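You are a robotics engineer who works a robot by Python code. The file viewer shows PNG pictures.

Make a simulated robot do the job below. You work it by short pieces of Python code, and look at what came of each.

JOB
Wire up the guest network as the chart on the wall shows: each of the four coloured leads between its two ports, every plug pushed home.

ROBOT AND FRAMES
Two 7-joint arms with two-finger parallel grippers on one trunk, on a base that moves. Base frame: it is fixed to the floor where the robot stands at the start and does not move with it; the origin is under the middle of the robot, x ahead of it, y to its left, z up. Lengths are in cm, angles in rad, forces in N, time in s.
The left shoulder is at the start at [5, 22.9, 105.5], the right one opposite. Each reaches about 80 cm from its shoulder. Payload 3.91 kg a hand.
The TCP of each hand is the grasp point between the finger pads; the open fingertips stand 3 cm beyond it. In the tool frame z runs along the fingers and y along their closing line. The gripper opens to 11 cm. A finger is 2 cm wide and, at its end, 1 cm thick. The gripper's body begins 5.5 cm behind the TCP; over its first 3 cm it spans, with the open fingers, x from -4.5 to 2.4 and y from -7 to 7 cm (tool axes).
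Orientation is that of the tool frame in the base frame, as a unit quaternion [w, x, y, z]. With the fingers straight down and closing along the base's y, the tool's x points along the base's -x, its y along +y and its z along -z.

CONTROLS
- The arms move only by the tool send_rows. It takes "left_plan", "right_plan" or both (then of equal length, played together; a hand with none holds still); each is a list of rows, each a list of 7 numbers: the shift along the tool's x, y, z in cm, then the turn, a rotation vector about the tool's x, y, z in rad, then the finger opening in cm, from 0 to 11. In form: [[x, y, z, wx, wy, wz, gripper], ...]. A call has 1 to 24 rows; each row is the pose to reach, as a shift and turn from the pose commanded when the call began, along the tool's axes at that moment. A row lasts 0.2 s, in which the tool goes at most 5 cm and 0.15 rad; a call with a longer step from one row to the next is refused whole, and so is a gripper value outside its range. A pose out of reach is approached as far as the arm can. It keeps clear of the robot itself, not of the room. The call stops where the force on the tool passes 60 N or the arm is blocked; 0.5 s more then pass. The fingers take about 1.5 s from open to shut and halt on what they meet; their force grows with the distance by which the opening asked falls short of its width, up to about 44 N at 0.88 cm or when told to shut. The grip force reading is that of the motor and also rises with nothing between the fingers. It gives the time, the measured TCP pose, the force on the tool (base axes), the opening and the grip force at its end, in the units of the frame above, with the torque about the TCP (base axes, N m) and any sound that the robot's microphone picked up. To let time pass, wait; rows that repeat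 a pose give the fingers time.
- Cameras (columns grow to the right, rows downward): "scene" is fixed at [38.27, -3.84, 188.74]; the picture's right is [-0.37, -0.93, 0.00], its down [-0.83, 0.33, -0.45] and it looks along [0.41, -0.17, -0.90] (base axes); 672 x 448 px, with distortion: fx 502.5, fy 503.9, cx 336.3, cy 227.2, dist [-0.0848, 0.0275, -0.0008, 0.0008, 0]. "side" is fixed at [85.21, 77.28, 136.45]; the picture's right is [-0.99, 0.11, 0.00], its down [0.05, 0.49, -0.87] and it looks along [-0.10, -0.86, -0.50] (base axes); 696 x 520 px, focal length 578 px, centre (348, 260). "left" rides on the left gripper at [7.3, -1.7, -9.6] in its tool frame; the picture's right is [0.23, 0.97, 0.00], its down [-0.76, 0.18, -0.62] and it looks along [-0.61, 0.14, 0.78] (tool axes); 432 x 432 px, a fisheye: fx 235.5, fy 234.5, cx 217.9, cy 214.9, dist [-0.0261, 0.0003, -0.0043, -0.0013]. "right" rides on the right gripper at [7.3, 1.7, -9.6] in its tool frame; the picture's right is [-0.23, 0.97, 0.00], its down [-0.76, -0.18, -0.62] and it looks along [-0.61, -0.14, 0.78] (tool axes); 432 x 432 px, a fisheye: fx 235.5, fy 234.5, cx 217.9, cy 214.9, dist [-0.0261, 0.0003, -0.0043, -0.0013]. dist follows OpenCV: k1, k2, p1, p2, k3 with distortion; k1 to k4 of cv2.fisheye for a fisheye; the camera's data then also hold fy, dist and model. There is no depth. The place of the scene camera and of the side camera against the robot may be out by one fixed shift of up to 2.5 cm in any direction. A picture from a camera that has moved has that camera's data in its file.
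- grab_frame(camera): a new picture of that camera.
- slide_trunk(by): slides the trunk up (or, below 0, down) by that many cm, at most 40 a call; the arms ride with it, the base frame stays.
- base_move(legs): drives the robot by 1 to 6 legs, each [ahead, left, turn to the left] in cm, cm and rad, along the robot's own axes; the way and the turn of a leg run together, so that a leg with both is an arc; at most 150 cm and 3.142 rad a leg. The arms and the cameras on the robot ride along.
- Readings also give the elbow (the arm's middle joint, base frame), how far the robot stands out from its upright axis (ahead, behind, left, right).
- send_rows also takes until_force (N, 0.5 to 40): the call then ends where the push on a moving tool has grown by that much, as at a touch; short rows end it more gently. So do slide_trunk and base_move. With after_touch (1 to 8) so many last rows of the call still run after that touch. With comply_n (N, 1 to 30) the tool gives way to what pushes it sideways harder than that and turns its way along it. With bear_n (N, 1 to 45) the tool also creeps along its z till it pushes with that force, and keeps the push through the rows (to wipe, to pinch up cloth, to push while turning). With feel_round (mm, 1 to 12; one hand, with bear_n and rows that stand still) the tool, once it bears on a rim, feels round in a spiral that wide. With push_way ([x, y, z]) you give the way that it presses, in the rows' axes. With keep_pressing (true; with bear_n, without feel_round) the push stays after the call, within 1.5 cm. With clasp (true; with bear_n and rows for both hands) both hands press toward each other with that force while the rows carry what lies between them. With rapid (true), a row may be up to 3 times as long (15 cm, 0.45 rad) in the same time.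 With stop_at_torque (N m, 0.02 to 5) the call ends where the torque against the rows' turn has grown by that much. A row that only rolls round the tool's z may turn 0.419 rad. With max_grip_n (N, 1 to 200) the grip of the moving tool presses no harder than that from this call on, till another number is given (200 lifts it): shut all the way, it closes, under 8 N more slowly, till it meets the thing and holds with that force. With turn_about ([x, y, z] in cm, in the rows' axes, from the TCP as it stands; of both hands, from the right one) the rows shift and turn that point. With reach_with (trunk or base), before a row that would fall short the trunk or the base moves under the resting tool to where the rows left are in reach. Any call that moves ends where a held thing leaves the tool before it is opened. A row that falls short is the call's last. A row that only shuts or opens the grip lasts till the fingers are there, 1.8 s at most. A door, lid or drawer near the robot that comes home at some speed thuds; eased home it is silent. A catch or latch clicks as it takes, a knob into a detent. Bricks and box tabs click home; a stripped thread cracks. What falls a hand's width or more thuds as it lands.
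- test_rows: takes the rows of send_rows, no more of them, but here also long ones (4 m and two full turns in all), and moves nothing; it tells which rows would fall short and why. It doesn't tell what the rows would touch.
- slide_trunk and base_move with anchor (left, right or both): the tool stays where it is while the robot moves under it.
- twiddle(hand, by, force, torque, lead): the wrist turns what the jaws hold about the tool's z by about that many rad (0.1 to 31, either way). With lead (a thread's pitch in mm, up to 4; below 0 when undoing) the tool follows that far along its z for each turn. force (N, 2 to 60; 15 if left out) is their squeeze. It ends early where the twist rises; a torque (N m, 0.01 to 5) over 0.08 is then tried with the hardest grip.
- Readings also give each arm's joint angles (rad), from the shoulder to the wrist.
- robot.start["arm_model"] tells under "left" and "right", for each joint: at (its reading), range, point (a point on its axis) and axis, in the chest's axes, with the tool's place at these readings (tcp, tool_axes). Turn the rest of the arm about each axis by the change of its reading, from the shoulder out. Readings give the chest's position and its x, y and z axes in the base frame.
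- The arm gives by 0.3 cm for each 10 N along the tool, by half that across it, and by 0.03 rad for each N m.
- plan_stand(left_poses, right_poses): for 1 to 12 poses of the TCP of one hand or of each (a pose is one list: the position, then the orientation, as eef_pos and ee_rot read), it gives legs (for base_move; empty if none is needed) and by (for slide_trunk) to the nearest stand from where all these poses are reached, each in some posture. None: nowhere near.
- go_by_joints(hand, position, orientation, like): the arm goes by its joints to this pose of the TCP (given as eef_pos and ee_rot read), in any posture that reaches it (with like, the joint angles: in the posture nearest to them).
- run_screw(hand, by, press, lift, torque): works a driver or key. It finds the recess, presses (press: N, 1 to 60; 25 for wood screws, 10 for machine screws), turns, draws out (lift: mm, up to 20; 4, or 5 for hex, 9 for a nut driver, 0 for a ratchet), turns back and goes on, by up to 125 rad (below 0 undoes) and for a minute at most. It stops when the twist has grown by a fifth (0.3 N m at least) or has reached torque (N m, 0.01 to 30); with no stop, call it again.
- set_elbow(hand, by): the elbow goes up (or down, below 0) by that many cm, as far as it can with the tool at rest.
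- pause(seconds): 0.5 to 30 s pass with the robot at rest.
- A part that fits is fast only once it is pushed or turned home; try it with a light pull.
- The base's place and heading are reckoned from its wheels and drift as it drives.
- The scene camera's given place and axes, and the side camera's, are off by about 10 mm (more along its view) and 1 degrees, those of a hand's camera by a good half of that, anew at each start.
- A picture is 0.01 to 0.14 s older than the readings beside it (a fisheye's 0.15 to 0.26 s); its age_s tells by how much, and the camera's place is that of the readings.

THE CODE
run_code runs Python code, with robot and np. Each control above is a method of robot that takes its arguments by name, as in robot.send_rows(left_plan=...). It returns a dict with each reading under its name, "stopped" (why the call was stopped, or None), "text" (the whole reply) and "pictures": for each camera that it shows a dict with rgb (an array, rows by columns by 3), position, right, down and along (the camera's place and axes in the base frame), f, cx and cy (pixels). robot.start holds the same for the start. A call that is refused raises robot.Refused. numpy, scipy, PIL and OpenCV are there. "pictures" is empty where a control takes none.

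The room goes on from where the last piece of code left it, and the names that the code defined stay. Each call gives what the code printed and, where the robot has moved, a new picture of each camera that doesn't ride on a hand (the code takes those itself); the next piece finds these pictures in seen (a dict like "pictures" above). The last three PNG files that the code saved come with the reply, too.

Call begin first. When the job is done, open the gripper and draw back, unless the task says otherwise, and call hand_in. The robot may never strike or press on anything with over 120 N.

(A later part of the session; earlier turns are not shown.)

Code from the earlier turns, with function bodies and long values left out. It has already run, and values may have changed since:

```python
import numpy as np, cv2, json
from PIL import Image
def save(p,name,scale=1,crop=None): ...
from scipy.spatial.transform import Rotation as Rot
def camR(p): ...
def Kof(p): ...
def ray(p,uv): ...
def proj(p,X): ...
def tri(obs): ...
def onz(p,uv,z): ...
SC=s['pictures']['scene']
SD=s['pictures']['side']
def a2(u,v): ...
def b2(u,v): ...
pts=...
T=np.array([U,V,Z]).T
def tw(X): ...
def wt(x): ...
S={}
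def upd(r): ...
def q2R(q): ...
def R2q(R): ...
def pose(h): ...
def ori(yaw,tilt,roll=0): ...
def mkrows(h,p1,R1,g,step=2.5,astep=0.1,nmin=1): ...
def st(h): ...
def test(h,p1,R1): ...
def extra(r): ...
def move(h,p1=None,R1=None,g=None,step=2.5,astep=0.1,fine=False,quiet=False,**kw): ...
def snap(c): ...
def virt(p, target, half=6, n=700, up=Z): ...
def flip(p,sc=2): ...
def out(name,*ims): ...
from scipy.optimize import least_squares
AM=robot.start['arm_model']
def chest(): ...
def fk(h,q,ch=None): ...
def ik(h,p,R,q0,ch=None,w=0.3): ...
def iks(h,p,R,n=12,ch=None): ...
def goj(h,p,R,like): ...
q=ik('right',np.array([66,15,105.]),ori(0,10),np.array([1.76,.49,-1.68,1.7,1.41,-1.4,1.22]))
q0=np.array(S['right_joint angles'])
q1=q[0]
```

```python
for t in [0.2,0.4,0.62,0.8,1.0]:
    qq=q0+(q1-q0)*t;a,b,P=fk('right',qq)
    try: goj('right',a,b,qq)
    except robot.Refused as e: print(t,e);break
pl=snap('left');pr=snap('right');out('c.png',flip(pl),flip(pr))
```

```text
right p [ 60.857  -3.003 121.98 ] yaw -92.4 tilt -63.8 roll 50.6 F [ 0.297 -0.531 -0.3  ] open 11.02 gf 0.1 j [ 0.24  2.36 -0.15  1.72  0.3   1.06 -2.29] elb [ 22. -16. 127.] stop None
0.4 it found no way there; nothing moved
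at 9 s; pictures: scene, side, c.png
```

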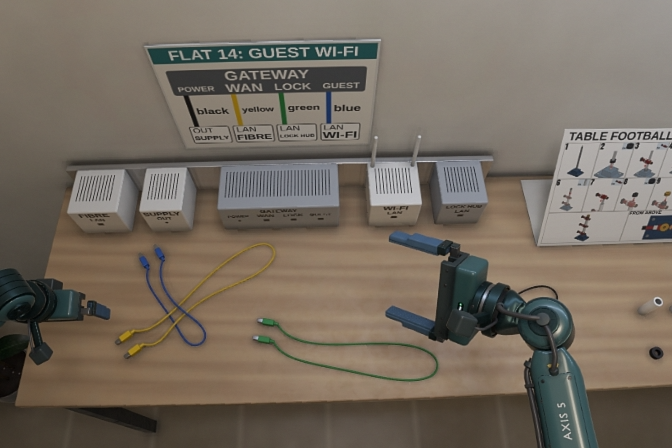

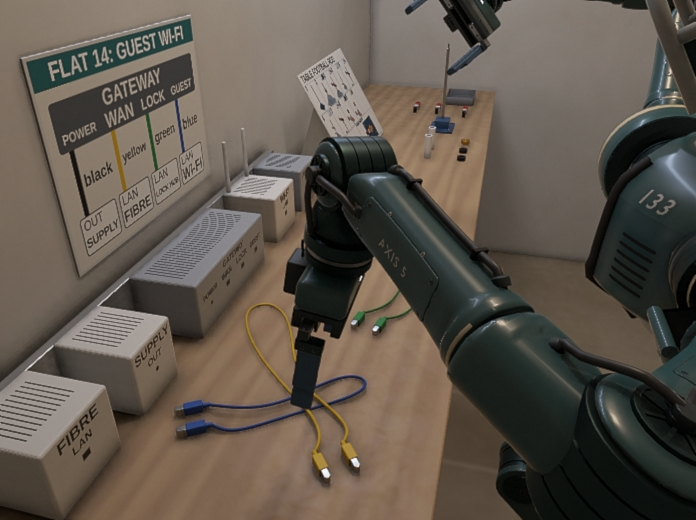

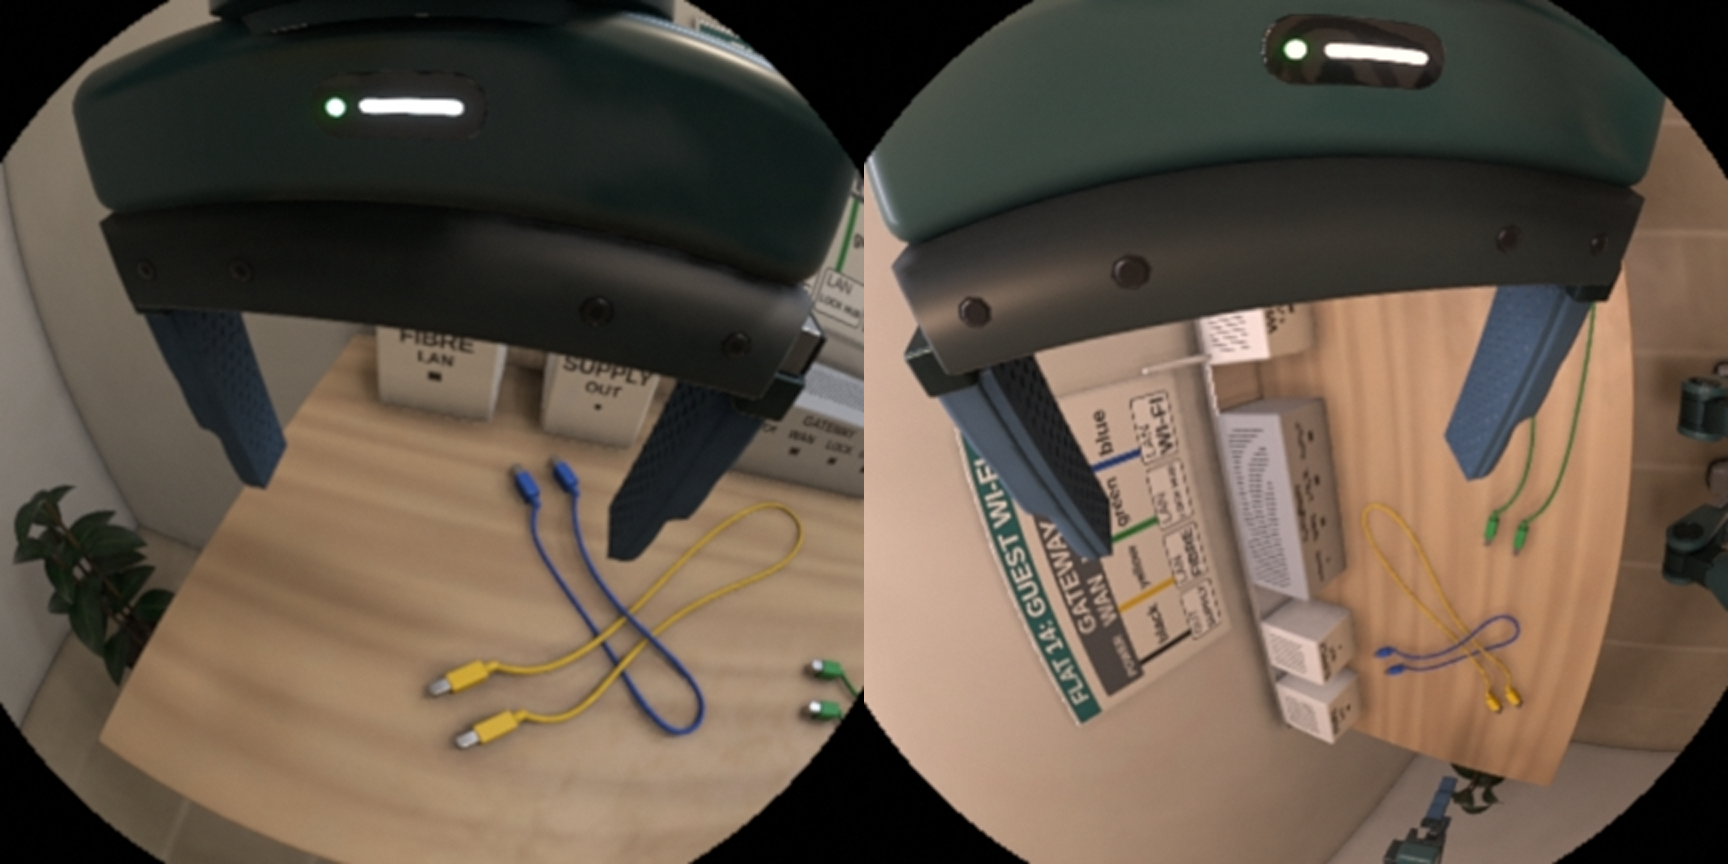

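```python
r=upd(robot.set_elbow(hand='right',by=-18));extra(r);st('right')
q0=np.array(S['right_joint angles'])
for t in np.linspace(0,1,6):
    qq=q0+(q1-q0)*t;a,b,P=fk('right',qq);print(round(t,2),qq.round(2),a.round(0),b[:,2].round(2),P[3].round(0),P[5].round(0))
```

```text
right p [ 60.838  -3.158 121.99 ] yaw -92.2 tilt -63.5 roll 50.7 F [-0.034  0.094  1.   ] open 11.02 gf 0.1 j [-0.92  1.72  1.66  1.71 -0.74  1.24 -1.48] elb [ 30. -24. 110.] stop None
0.0 [-0.92  1.72  1.66  1.71 -0.74  1.24 -1.48] [ 61.  -3. 122.] [ 0.51  0.77 -0.39] [ 29. -24. 110.] [ 51. -18. 129.]
0.2 [-0.31  1.5   0.98  1.71 -0.21  0.67 -0.97] [ 61. -12. 131.] [0.64 0.67 0.38] [ 25. -25. 105.] [ 49. -25. 124.]
0.4 [ 0.3   1.28  0.31  1.71  0.32  0.1  -0.46] [ 67. -22. 128.] [0.76 0.12 0.64] [ 29. -24.  98.] [ 53. -24. 116.]
0.6 [ 0.91  1.06 -0.36  1.71  0.84 -0.47  0.05] [ 80. -11. 118.] [0.97 0.15 0.19] [ 38. -21.  97.] [ 62. -14. 114.]
0.8 [ 1.52  0.84 -1.04  1.71  1.37 -1.04  0.56] [ 78.  12. 110.] [ 0.71  0.51 -0.49] [ 46. -16. 105.] [ 65.   3. 120.]
1.0 [ 2.13  0.62 -1.71  1.71  1.89 -1.61  1.07] [ 66.  15. 105.] [ 0.17 -0.   -0.98] [ 47. -10. 119.] [ 62.  15. 124.]
at 12 s; pictures: scene, side
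```

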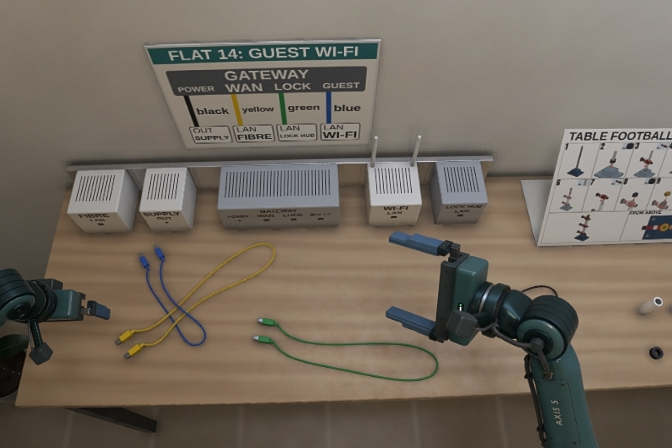

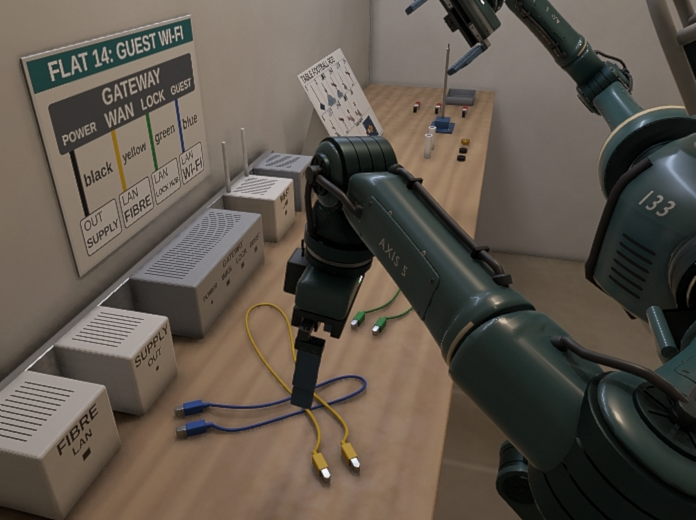

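```python
for t in [0.3,0.45,0.6,0.8,1.0]:
    qq=q0+(q1-q0)*t;a,b,P=fk('right',qq)
    try: goj('right',a,b,qq)
    except robot.Refused as e: print(t,e)
pr=snap('right');out('c.png',flip(pr))
```

```text
0.3 it found no way there; nothing moved
0.45 it found no way there; nothing moved
0.6 it found no way there; nothing moved
right p [ 78.473  12.461 110.29 ] yaw 26.5 tilt 60.2 roll 15.7 F [-0.478  0.147 -0.2  ] open 11.02 gf 0.1 j [-1.04  2.26  1.39  1.68  1.7  -0.73  0.57] elb [ 43. -17. 113.] stop None
right p [ 66.057  15.191 102.73 ] yaw -0.0 tilt 10.3 roll -0.1 F [ 0.403  0.357 -0.3  ] open 11.02 gf 0.0 j [ 2.07  0.62 -1.63  1.71  1.85 -1.66  1.09] elb [ 48. -10. 116.] stop None
at 24 s; pictures: scene, side, c.png
```

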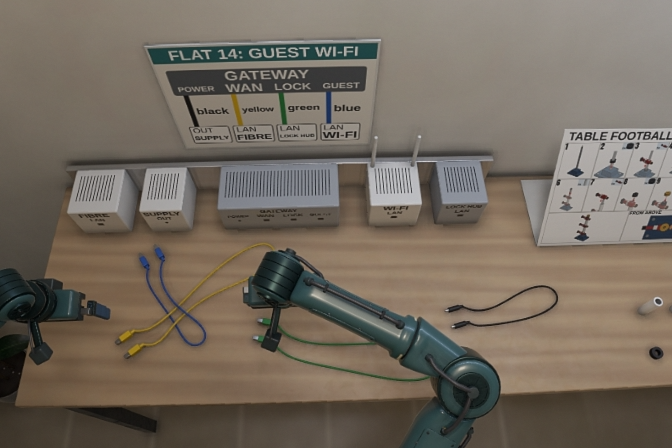

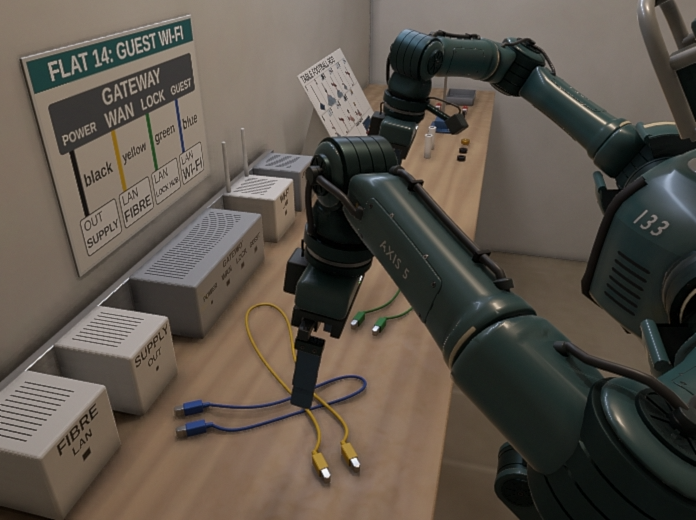

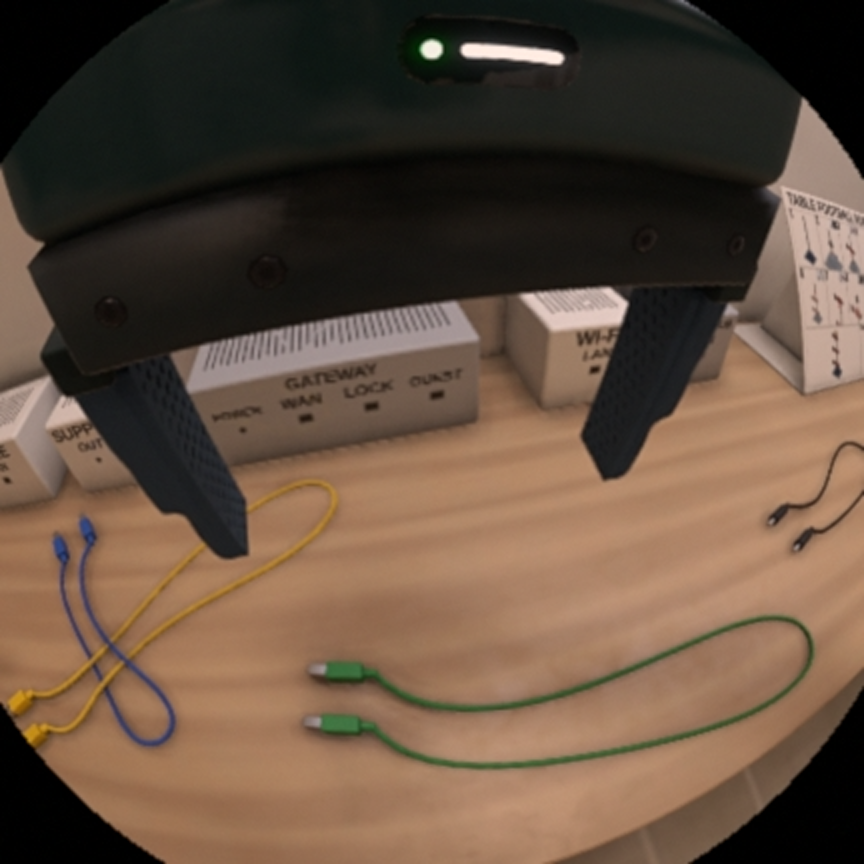

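```python
print(S['chest position'],S['trunk travel left (down, up)']);st('left')
A=[pr]
move('right',[70,21,86],ori(0,0));A.append(snap('right'))
move('right',[87,19,86],ori(0,30));A.append(snap('right'))
out('a.png',flip(A[1]),flip(A[2]))
out('b.png',virt(A[1],[67,24,79],5,800),virt(A[2],[93,20.8,83],6,800))
```

```text
[28.86, 20.71, 103.05] [-24.9, 25.4]
left p [ 65.948  55.8   100.1  ] yaw 0.0 tilt 9.9 roll 0.2 F [ 0.162 -0.154 -0.1  ] open 11.02 gf 0.0 j [ 2.02  0.99 -1.62  1.81  1.75 -1.71  0.84] elb [ 43.  77. 111.] stop None
   >> right joints allow a turn about the tool's z of: [1.92, -4.014]
right p [69.915 20.744 85.81 ] yaw -0.1 tilt -0.4 roll 0.1 F [-0.35   0.087 -1.   ] open 11.02 gf 0.1 j [ 1.76  0.39 -1.78  1.49  1.76 -1.45  1.06] elb [ 54.  -4. 108.] stop None
   >> right joints allow a turn about the tool's z of: [2.094, -3.84]
right p [86.928 19.211 86.13 ] yaw 0.2 tilt 30.0 roll -0.1 F [-0.546  0.335  0.1  ] open 11.02 gf 0.1 j [ 1.71  0.26 -1.85  1.09  1.4  -1.07  0.91] elb [ 55.   0. 106.] stop None
at 28 s; pictures: scene, side, a.png, b.png
```

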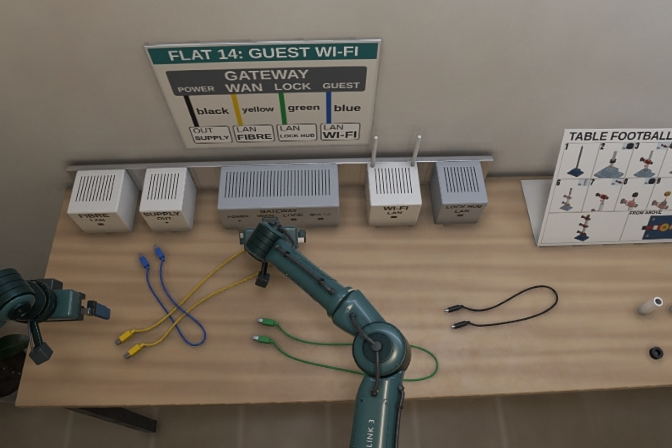

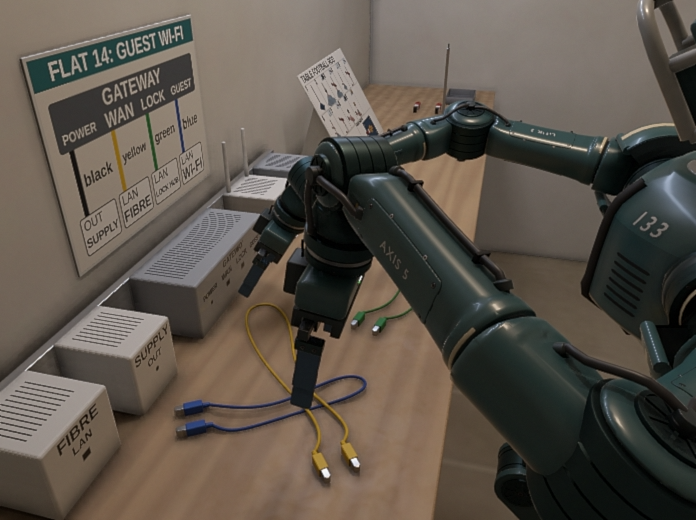

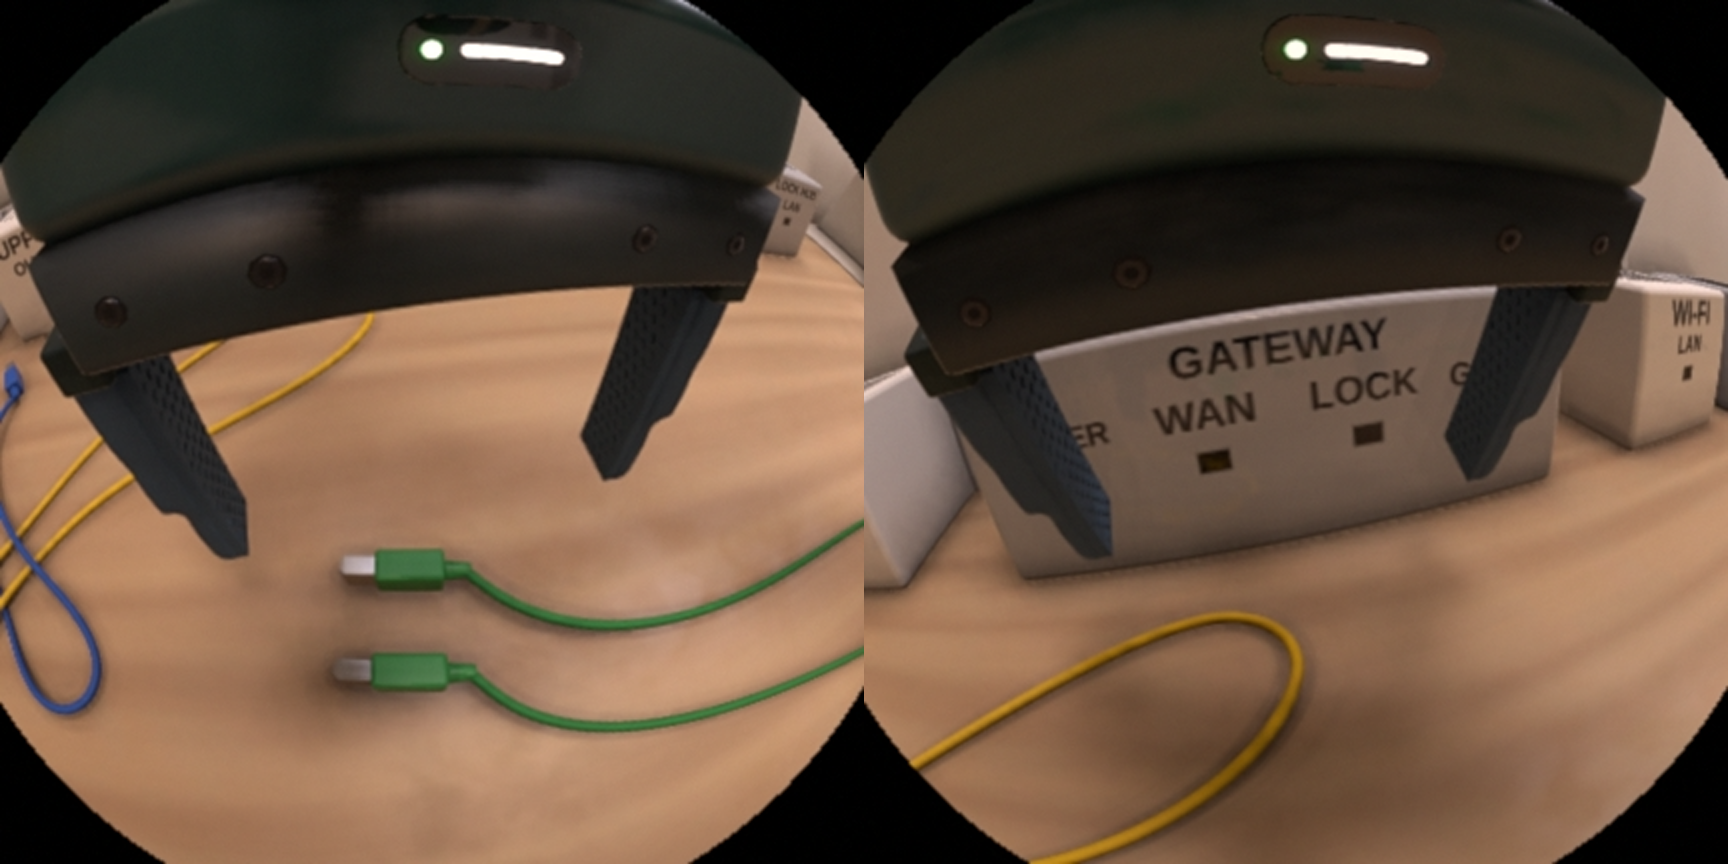

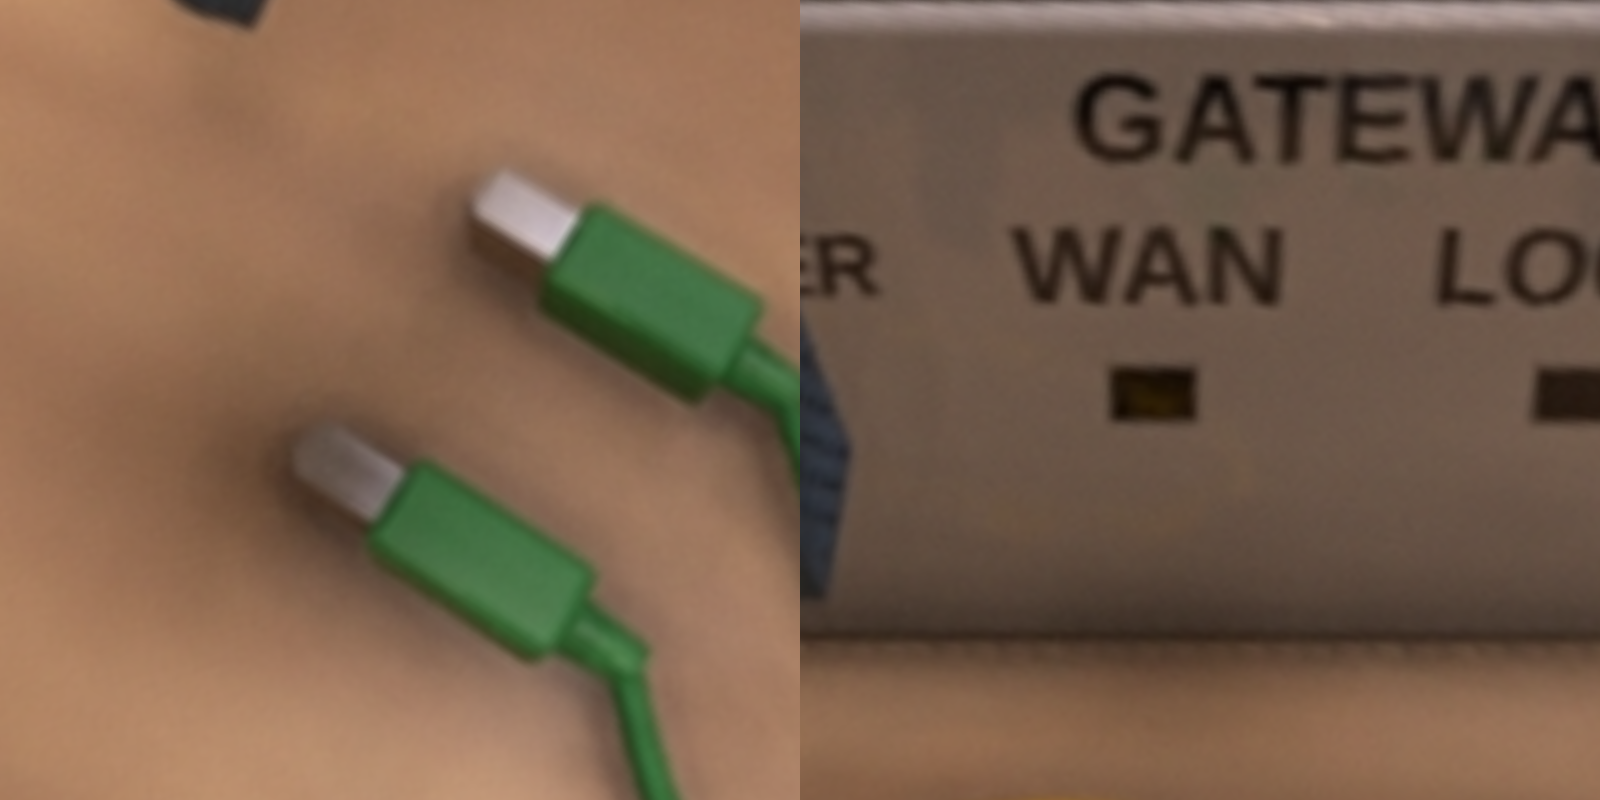

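```python
CAL=[A[0],A[2]]
for p,R in [([84,12,85],ori(0,40)),([83,14,85],ori(40,30)),([84,24,86],ori(-35,25)),([80,26,88],ori(0,20)),([83,18,88],ori(0,35,25)),([83,18,88],ori(0,35,-25)),([78,10,92],ori(10,15)),([86,8,86],ori(-25,30))]:
    move('right',p,R); upd(robot.pause(seconds=0.5)); CAL.append(snap('right'))
Image.fromarray(np.vstack([np.hstack([flip(c,1) for c in CAL[2:6]]),np.hstack([flip(c,1) for c in CAL[6:10]])])).save('a.png')
```

```text
>> right joints allow a turn about the tool's z of: [3.142, -4.363]
right p [83.946 12.017 84.91 ] yaw 0.1 tilt 40.0 roll 0.3 F [-0.975 -0.244 -0.1  ] open 11.02 gf 0.0 j [ 1.74  0.56 -1.94  1.5   1.08 -0.92  1.17] elb [ 51.  -9. 107.] stop None
   >> right joints allow a turn about the tool's z of: [3.316, -2.967]
right p [83.057 14.046 85.13 ] yaw 40.2 tilt 30.3 roll -0.5 F [-0.169  0.47   0.3  ] open 11.02 gf 0.0 j [ 1.67  0.58 -1.8   1.3   1.7  -0.91 -0.01] elb [ 51.  -9. 106.] stop None
   >> right joints allow a turn about the tool's z of: [1.396, -4.363]
right p [83.969 24.129 86.04 ] yaw -35.4 tilt 24.9 roll -0.0 F [-0.147 -0.478  0.1  ] open 11.02 gf 0.0 j [ 1.74 -0.04 -1.95  0.84  1.52 -1.36  1.5 ] elb [ 55.   9. 107.] stop None
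   >> right joints allow a turn about the tool's z of: [1.92, -4.014]
right p [80.075 25.854 87.85 ] yaw -0.0 tilt 20.0 roll -0.2 F [-0.256  0.121  0.2  ] open 11.02 gf 0.0 j [ 1.82  0.16 -1.88  1.2   1.59 -1.23  1.03] elb [ 55.   3. 110.] stop None
   >> right joints allow a turn about the tool's z of: [1.92, -4.189]
right p [82.913 18.288 87.97 ] yaw -0.3 tilt 37.3 roll 25.0 F [0.437 0.263 0.2  ] open 11.02 gf 0.1 j [ 1.72  0.58 -1.82  1.48  1.4  -0.74  1.16] elb [ 51. -10. 106.] stop None
   >> right joints allow a turn about the tool's z of: [2.967, -4.014]
right p [83.1   17.887 88.04 ] yaw -0.4 tilt 38.2 roll -25.0 F [ 0.647 -0.617 -0.1  ] open 11.02 gf 0.1 j [ 1.88  0.18 -2.09  1.31  1.23 -1.28  1.08] elb [ 54.   2. 111.] stop None
   >> right joints allow a turn about the tool's z of: [2.443, -3.491]
right p [78.06   9.709 91.98 ] yaw 10.6 tilt 14.9 roll 0.3 F [-0.102  0.282 -0.1  ] open 11.02 gf 0.1 j [ 1.91  0.6  -1.87  1.41  1.72 -1.3   0.58] elb [ 50. -10. 111.] stop None
   >> right joints allow a turn about the tool's z of: [1.745, -4.189]
right p [86.059  7.974 85.89 ] yaw -25.1 tilt 30.0 roll -0.2 F [ 0.538 -0.019 -0.3  ] open 11.02 gf 0.1 j [ 1.8   0.41 -2.02  1.18  1.39 -1.14  1.28] elb [ 53.  -5. 109.] stop None
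at 47 s; pictures: scene, side, a.png
```

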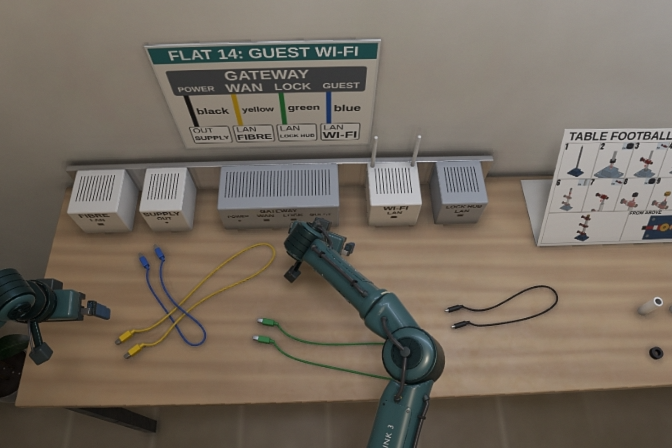

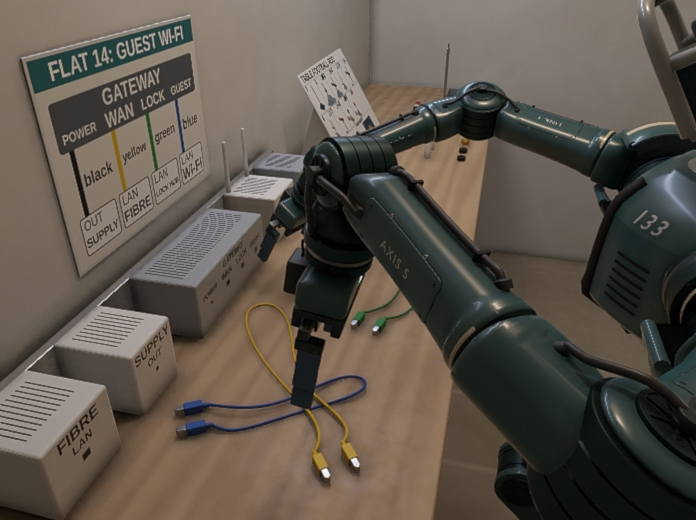

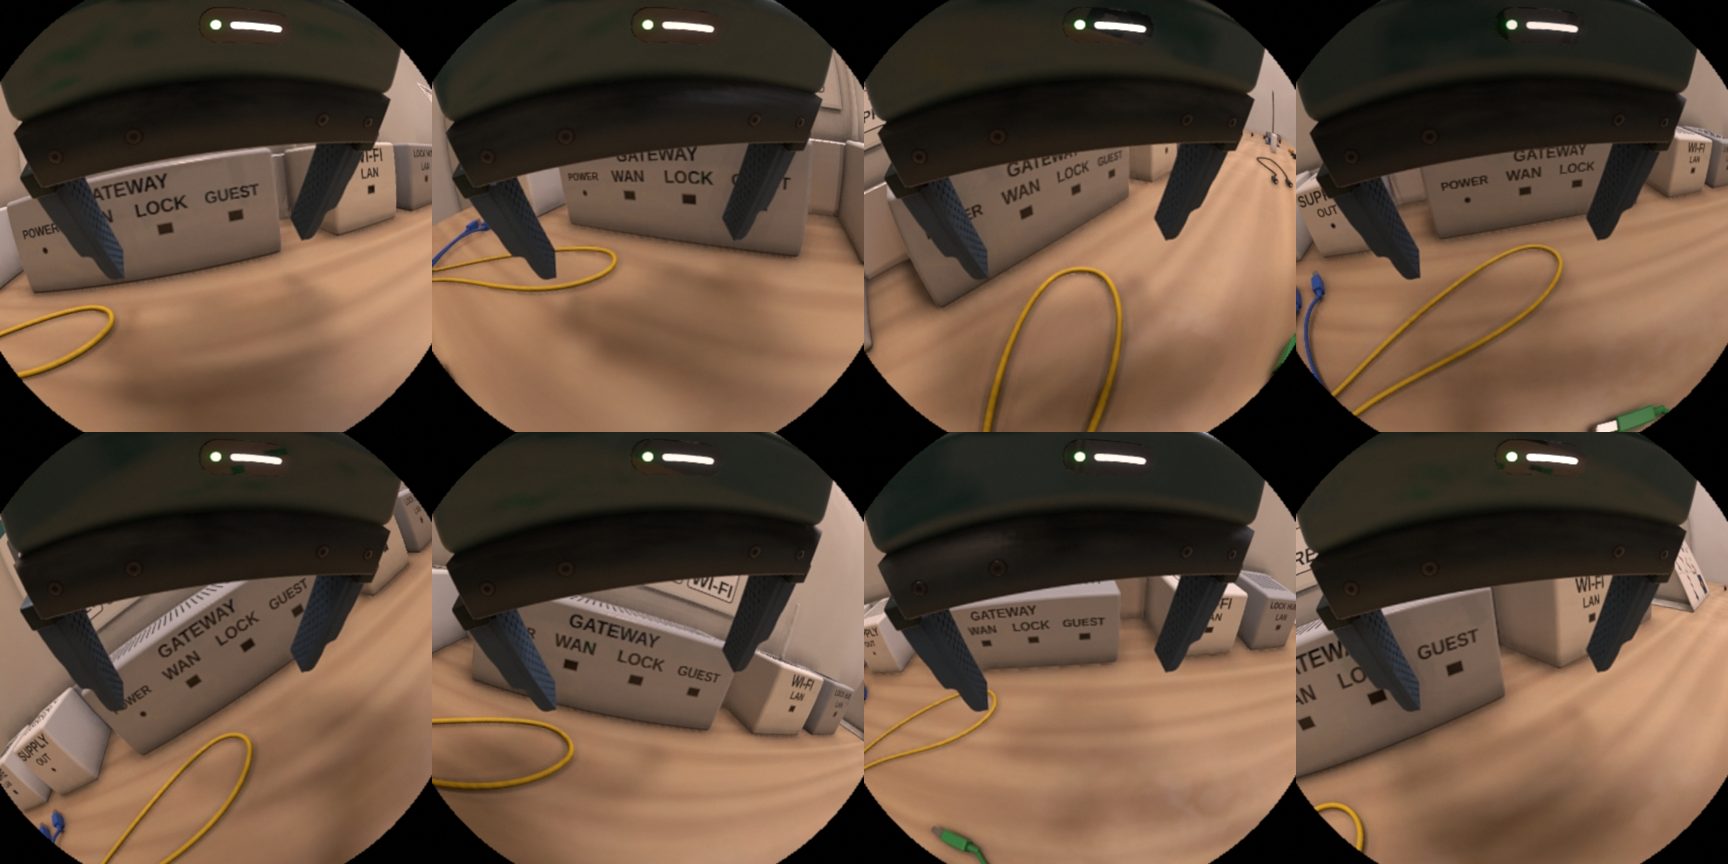

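```python
def blob(p,uv,rad):
    g=p['rgb'].astype(float).mean(2);uv=np.array(uv,float)
    for it in range(4):
        yy,xx=np.mgrid[0:g.shape[0],0:g.shape[1]];d=np.hypot(xx-uv[0],yy-uv[1])
        bg=np.median(g[(d>rad)&(d<rad+2)]);m=d<=rad;lo=np.percentile(g[m],8)
        w=np.clip(((bg-g)/(bg-lo)-0.2)/0.5,0,1)*m
        uv=np.array([(w*xx).sum(),(w*yy).sum()])/w.sum()
    return uv
seeds=[{'power':(121.5,215),'wan':(153,209),'lock':(186,203),'guest':(218.5,197.5),'wifi':(297.5,185),'supply':(49,230)},
{'wan':(175,230),'lock':(252,216),'wifi':(411.5,186)},
{'power':(45,250),'lock':(165,229),'guest':(235,215),'wifi':(371,189)},
{'power':(152,193),'wan':(197,195),'lock':(257,199)},
{'wan':(162,212),'lock':(212,189),'guest':(248,174)},
{'supply':(37,226),'power':(171,200),'wan':(228,191),'lock':(281,184),'wifi':(398,171)},
{'supply':(54,338),'power':(143,282),'wan':(193,249),'lock':(247,213),'guest':(297,179)},
{'wan':(138,232),'lock':(203,248),'guest':(261,260),'wifi':(360,277),'hub':(405,285)},
{'supply':(11,221),'wan':(122,211),'lock':(169,207),'guest':(221,204),'hub':(414,195)},
{'lock':(81,264),'guest':(158,236),'wifi':(296,185)}]
P0={k:tw(tri([(SC,pts[k][0]),(SD,pts[k][1])])[0]) for k in['fibre','supply','power','wan','lock','guest','wifi','hub']}
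OBS=[]
for c,sd in zip(CAL,seeds):
    for k,(x,y) in sd.items():
        D=np.linalg.norm(P0[k]-c['position']);rad=235/D*(0.45 if k in('power','supply') else 0.85)+1.2
        OBS.append((c,k,blob(c,(431-x,431-y),rad)))
def corr(p,x):
    q=dict(p);R=camR(p);R2=R@Rot.from_rotvec(x[3:6]).as_matrix()
    q['position']=p['position']+R@x[:3];q['right'],q['down'],q['along']=R2.T;return q
def bundle(OBS):
    names=sorted({o[1] for o in OBS})
    def res(x):
        return np.r_[np.concatenate([proj(corr(c,x[:6]),x[6+3*names.index(k):9+3*names.index(k)])-uv for c,k,uv in OBS]),x[:3]*0.3,x[3:6]*15]
    o=least_squares(res,np.r_[np.zeros(6),np.concatenate([P0[k] for k in names])],loss='soft_l1',f_scale=0.5)
    print('cam',o.x[:3],np.degrees(o.x[3:6]),'rms',np.sqrt(np.mean(o.fun[:-6]**2)))
    print('sd',np.sqrt(np.diag(np.linalg.inv(o.jac.T@o.jac)))[:6]*0.3)
    PP={k:o.x[6+3*i:9+3*i] for i,k in enumerate(names)}
    for k in names: print(k,PP[k])
    return o,PP
o,PP=bundle(OBS)
for (c,k,uv),e in zip(OBS,o.fun[:-6].reshape(-1,2)): print(c['id'],k,e.round(2),end='; ')
for c in CAL[:4]:
    tp,tR=c['tool'];print(tR.T@(c['position']-tp),(tR.T@camR(c)).T.ravel())
```

```text
cam [-0.078  0.136  0.194] [ 0.524 -0.19   0.405] rms 1.2769029065818143
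sd [0.043 0.077 0.054 0.002 0.001 0.002]
guest [92.719  8.518 82.762]
hub [ 91.897 -24.649  82.694]
lock [92.834 14.949 82.913]
power [92.878 27.72  83.003]
supply [92.835 44.867 83.273]
wan [92.889 21.373 82.956]
wifi [92.653 -9.334 82.582]
2 power [-0.13 -1.06]; 2 wan [ 0.03 -0.99]; 2 lock [-0.07 -1.08]; 2 guest [-0.14 -1.8 ]; 2 wifi [-0.09 -1.4 ]; 2 supply [ 0.12 -0.52]; 4 wan [-0.1  -2.02]; 4 lock [-1.75 -1.23]; 4 wifi [-2.63 -0.4 ]; 5 power [ 0.42 -0.08]; 5 lock [1.3  0.36]; 5 guest [ 1.02 -0.78]; 5 wifi [-0.38 -0.32]; 6 power [-0.51  0.17]; 6 wan [-0.72  0.11]; 6 lock [-0.89 -0.06]; 7 wan [-0.84  0.68]; 7 lock [-0.26  1.16]; 7 guest [-0.29  0.62]; 8 supply [-0.03 -0.05]; 8 power [0.07 0.33]; 8 wan [0.64 0.77]; 8 lock [0.65 1.05]; 8 wifi [-0.11  0.81]; 9 supply [-0.    0.27]; 9 power [-0.11 -0.11]; 9 wan [ 0.71 -0.25]; 9 lock [ 0.86 -0.25]; 9 guest [4.19 0.35]; 10 wan [ 0.42 -0.2 ]; 10 lock [0.9  0.34]; 10 guest [ 1.36 -0.47]; 10 wifi [0.8  0.11]; 10 hub [0.18 0.34]; 11 supply [-0.02  0.07]; 11 wan [-0.28  0.75]; 11 lock [-0.3   0.95]; 11 guest [-0.34  0.18]; 11 hub [-0.13 -0.27]; 12 lock [-0.62 -1.44]; 12 guest [-1.11  0.35]; 12 wifi [7.57 3.79]; [ 7.219  1.614 -9.572] [-0.228  0.974 -0.    -0.762 -0.178 -0.623 -0.607 -0.142  0.782]
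[ 7.221  1.793 -9.406] [-0.23   0.973  0.001 -0.761 -0.18  -0.623 -0.606 -0.144  0.782]
[ 7.168  1.514 -9.563] [-0.228  0.974 -0.003 -0.761 -0.18  -0.623 -0.607 -0.14   0.782]
[ 7.191  1.738 -9.698] [-0.227  0.974 -0.001 -0.763 -0.178 -0.621 -0.605 -0.14   0.784]
at 47 s; pictures: none, as the robot has not moved
```

```python
tiles=[]
for c,k,uv in OBS:
    M=np.array([[5,0,75-5*uv[0]],[0,5,75-5*uv[1]]]);t=cv2.warpAffine(c['rgb'],M,(150,150),flags=cv2.INTER_CUBIC)
    cv2.drawMarker(t,(75,75),(255,255,0),cv2.MARKER_CROSS,8);t=t[::-1,::-1].copy();cv2.putText(t,'%d %s'%(c['id'],k),(2,145),0,0.5,(255,255,255));tiles.append(t)
while len(tiles)%9: tiles.append(tiles[0]*0)
Image.fromarray(np.vstack([np.hstack(tiles[i:i+9]) for i in range(0,len(tiles),9)])).save('a.png')
for c in CAL:
    tp,tR=c['tool'];print(c['id'],tR.T@(c['position']-tp),(tR.T@camR(c)).T.ravel())
for i in range(3):
    r=upd(robot.pause(seconds=0.5));c=snap('right');print(r['right_eef_pos'],r['right_ee_rot'],r['right_joint angles'],r['chest position'],c['position'],c['along'])
```

```text
2 [ 7.219  1.614 -9.572] [-0.228  0.974 -0.    -0.762 -0.178 -0.623 -0.607 -0.142  0.782]
4 [ 7.221  1.793 -9.406] [-0.23   0.973  0.001 -0.761 -0.18  -0.623 -0.606 -0.144  0.782]
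5 [ 7.168  1.514 -9.563] [-0.228  0.974 -0.003 -0.761 -0.18  -0.623 -0.607 -0.14   0.782]
6 [ 7.191  1.738 -9.698] [-0.227  0.974 -0.001 -0.763 -0.178 -0.621 -0.605 -0.14   0.784]
7 [ 7.206  1.708 -9.555] [-0.229  0.973 -0.002 -0.761 -0.18  -0.624 -0.607 -0.142  0.782]
8 [ 7.264  1.585 -9.628] [-0.228  0.974  0.001 -0.761 -0.177 -0.623 -0.607 -0.143  0.782]
9 [ 7.068  1.596 -9.753] [-0.231  0.973  0.001 -0.763 -0.18  -0.621 -0.604 -0.144  0.784]
10 [ 7.267  1.321 -9.59 ] [-0.227  0.974  0.    -0.761 -0.177 -0.624 -0.608 -0.142  0.782]
11 [ 7.346  1.656 -9.586] [-0.226  0.974 -0.001 -0.76  -0.177 -0.625 -0.609 -0.14   0.78 ]
12 [ 7.376  1.636 -9.632] [-0.228  0.974 -0.001 -0.761 -0.179 -0.624 -0.607 -0.141  0.782]
[83.67, -21.61, 85.88] [0.239, 0.367, 0.893, -0.1] [1.801, 0.41, -2.016, 1.185, 1.389, -1.14, 1.283] [28.83, 20.69, 102.96] [76.591 14.207 90.53 ] [ 0.771 -0.516 -0.372]
[83.67, -21.61, 85.88] [0.239, 0.367, 0.893, -0.1] [1.801, 0.41, -2.016, 1.185, 1.389, -1.14, 1.283] [28.83, 20.69, 102.96] [76.594 14.198 90.53 ] [ 0.771 -0.516 -0.372]
[83.67, -21.61, 85.88] [0.239, 0.367, 0.893, -0.1] [1.801, 0.41, -2.016, 1.185, 1.389, -1.14, 1.283] [28.83, 20.69, 102.96] [76.591 14.207 90.53 ] [ 0.771 -0.516 -0.372]
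at 49 s; pictures: scene, side, a.png
```

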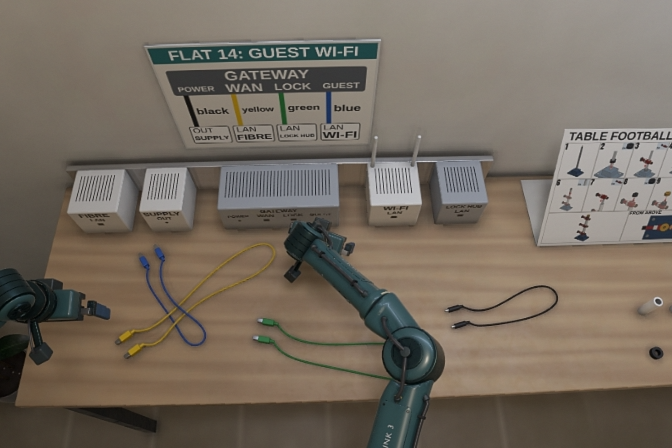

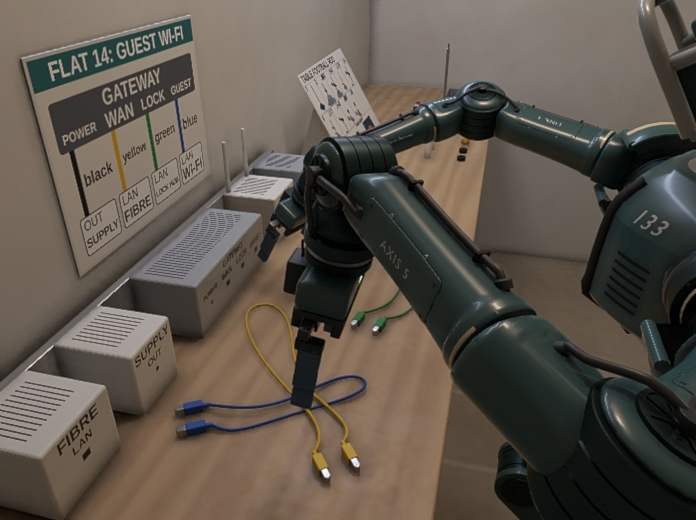

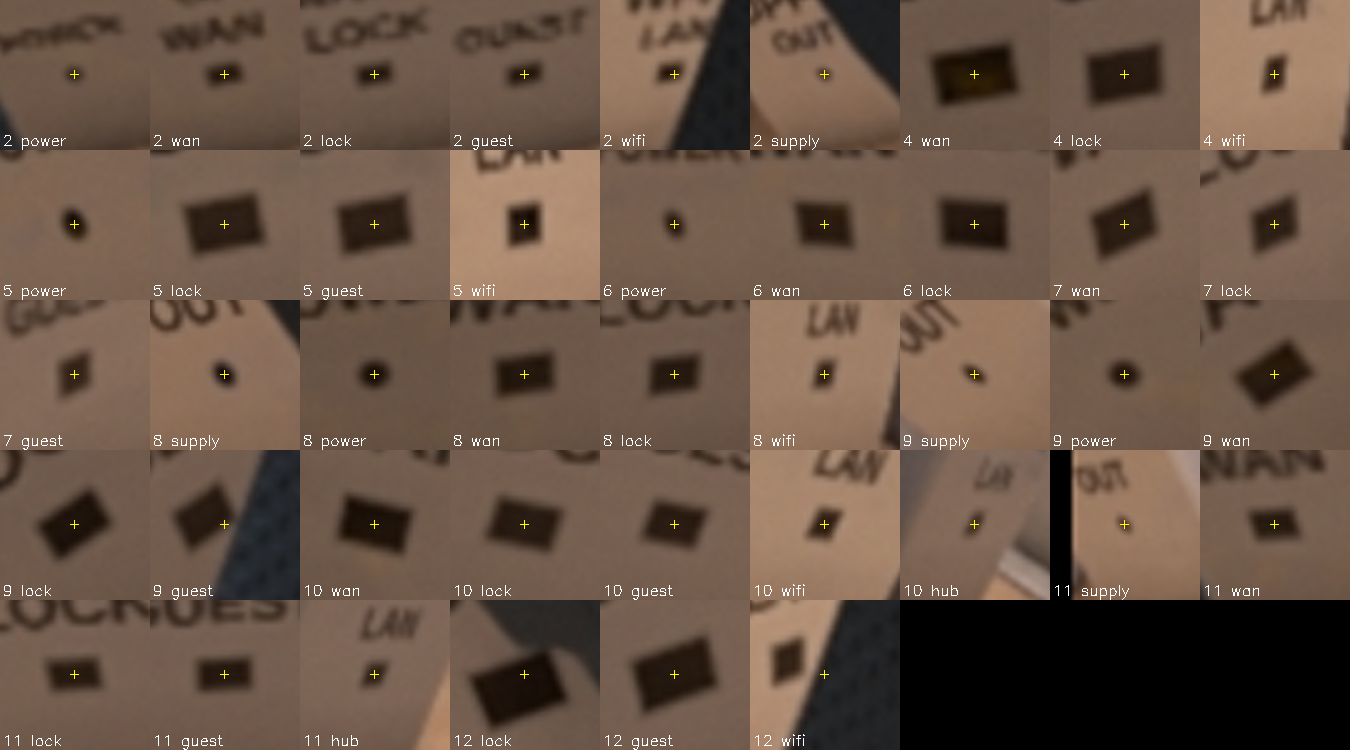

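```python
OB=[o_ for o_ in OBS if (o_[0]['id'],o_[1]) not in[(9,'guest'),(12,'lock'),(12,'wifi')]]
mp=np.mean([c['tool'][1].T@(c['position']-c['tool'][0]) for c in CAL],0)
mR=Rot.from_matrix([c['tool'][1].T@camR(c) for c in CAL]).mean().as_matrix()
print(mp,mR.T)
def mix(c,a,b=None):
    b=a if b is None else b
    q=dict(c);tp,tR=c['tool']
    q['position']=(1-a)*c['position']+a*(tp+tR@mp)
    R0=camR(c);R=R0@Rot.from_rotvec(b*Rot.from_matrix(R0.T@tR@mR).as_rotvec()).as_matrix()
    q['right'],q['down'],q['along']=R.T;return q
for a in(0,0.5,1):
    print('a',a);o,PP=bundle([(mix(c,a),k,uv) for c,k,uv in OB])
```

```text
[ 7.233  1.616 -9.598] [[-0.228  0.974 -0.001]
 [-0.761 -0.179 -0.623]
 [-0.607 -0.142  0.782]]
a 0
cam [-0.106  0.259  0.131] [ 0.713 -0.185  0.503] rms 0.7290283463582112
sd [0.044 0.072 0.06  0.002 0.001 0.002]
guest [92.695  8.507 82.841]
hub [ 91.844 -24.708  82.677]
lock [92.804 14.907 82.948]
power [92.843 27.689 83.075]
supply [92.802 44.834 83.383]
wan [92.886 21.356 83.009]
wifi [92.805 -9.531 82.565]
a 0.5
cam [-0.038  0.06   0.277] [ 0.487 -0.168  0.236] rms 0.7166379222117231
sd [0.039 0.059 0.047 0.002 0.001 0.002]
guest [92.762  8.568 82.719]
hub [ 92.136 -24.834  82.569]
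lock [92.858 15.01  82.791]
power [92.963 27.821 82.86 ]
supply [92.895 44.979 83.096]
wan [92.917 21.428 82.84 ]
wifi [93.067 -9.578 82.521]
a 1
cam [ 0.04  -0.129  0.379] [ 0.357 -0.199 -0.068] rms 0.8946244733571612
sd [0.041 0.086 0.05  0.002 0.001 0.002]
guest [92.835  8.626 82.561]
hub [ 92.349 -24.965  82.485]
lock [92.915 15.082 82.605]
power [93.072 27.95  82.613]
supply [92.901 45.097 82.794]
wan [92.947 21.499 82.649]
wifi [93.243 -9.591 82.462]
at 49 s; pictures: none, as the robot has not moved
```

```python
o,PP=bundle([(mix(c,0.4),k,uv) for c,k,uv in OB])
CX={'right':o.x[:6].copy(),'left':np.zeros(6)};MP={'right':(mp,mR)}
def cal(c):
    h=c['cam']
    return corr(mix2(c),CX[h]) if h in MP else c
def mix2(c,a=0.4):
    m_p,m_R=MP[c['cam']];q=dict(c);tp,tR=c['tool']
    q['position']=(1-a)*c['position']+a*(tp+tR@m_p)
    R0=camR(c);R=R0@Rot.from_rotvec(a*Rot.from_matrix(R0.T@tR@m_R).as_rotvec()).as_matrix()
    q['right'],q['down'],q['along']=R.T;return q
move('right',[70,10,97],ori(0,20))
r=upd(robot.base_move(legs=[[6,-14,0.012]]));extra(r);print(chest(),S['stands out']);st('left');st('right')
```

```text
cam [-0.049  0.089  0.257] [ 0.519 -0.173  0.298] rms 0.7011372819982745
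sd [0.04  0.06  0.049 0.002 0.001 0.002]
guest [92.747  8.557 82.739]
hub [ 92.085 -24.815  82.575]
lock [92.846 14.991 82.817]
power [92.941 27.795 82.899]
supply [92.884 44.949 83.149]
wan [92.912 21.413 82.867]
wifi [93.019 -9.567 82.522]
   >> right joints allow a turn about the tool's z of: [1.92, -4.014]
right p [70.12 10.01 97.24] yaw 0.0 tilt 20.1 roll 0.1 F [-0.869  0.644  0.2  ] open 11.02 gf 0.1 j [ 2.12  0.75 -1.89  1.81  1.67 -1.36  1.02] elb [ 45. -14. 115.] stop None
(array([ 25.67 ,  15.438, 103.01 ]), array([[ 1.   , -0.003, -0.   ],
       [ 0.003,  1.   ,  0.   ],
       [ 0.   , -0.   ,  1.   ]])) [52.5, 29.5, 54.0, 49.5]
left p [ 71.214  42.752 100.15 ] yaw 0.9 tilt 9.8 roll 0.2 F [ 0.094  0.034 -0.8  ] open 11.02 gf 0.1 j [ 2.02  0.99 -1.62  1.81  1.75 -1.71  0.84] elb [ 48.  63. 111.] stop None
right p [75.977 -3.027 97.13 ] yaw 0.8 tilt 20.1 roll 0.2 F [ 0.452 -0.369  0.7  ] open 11.02 gf 0.1 j [ 2.12  0.75 -1.89  1.81  1.67 -1.36  1.02] elb [ 51. -27. 115.] stop None
at 53 s; pictures: scene, side
```

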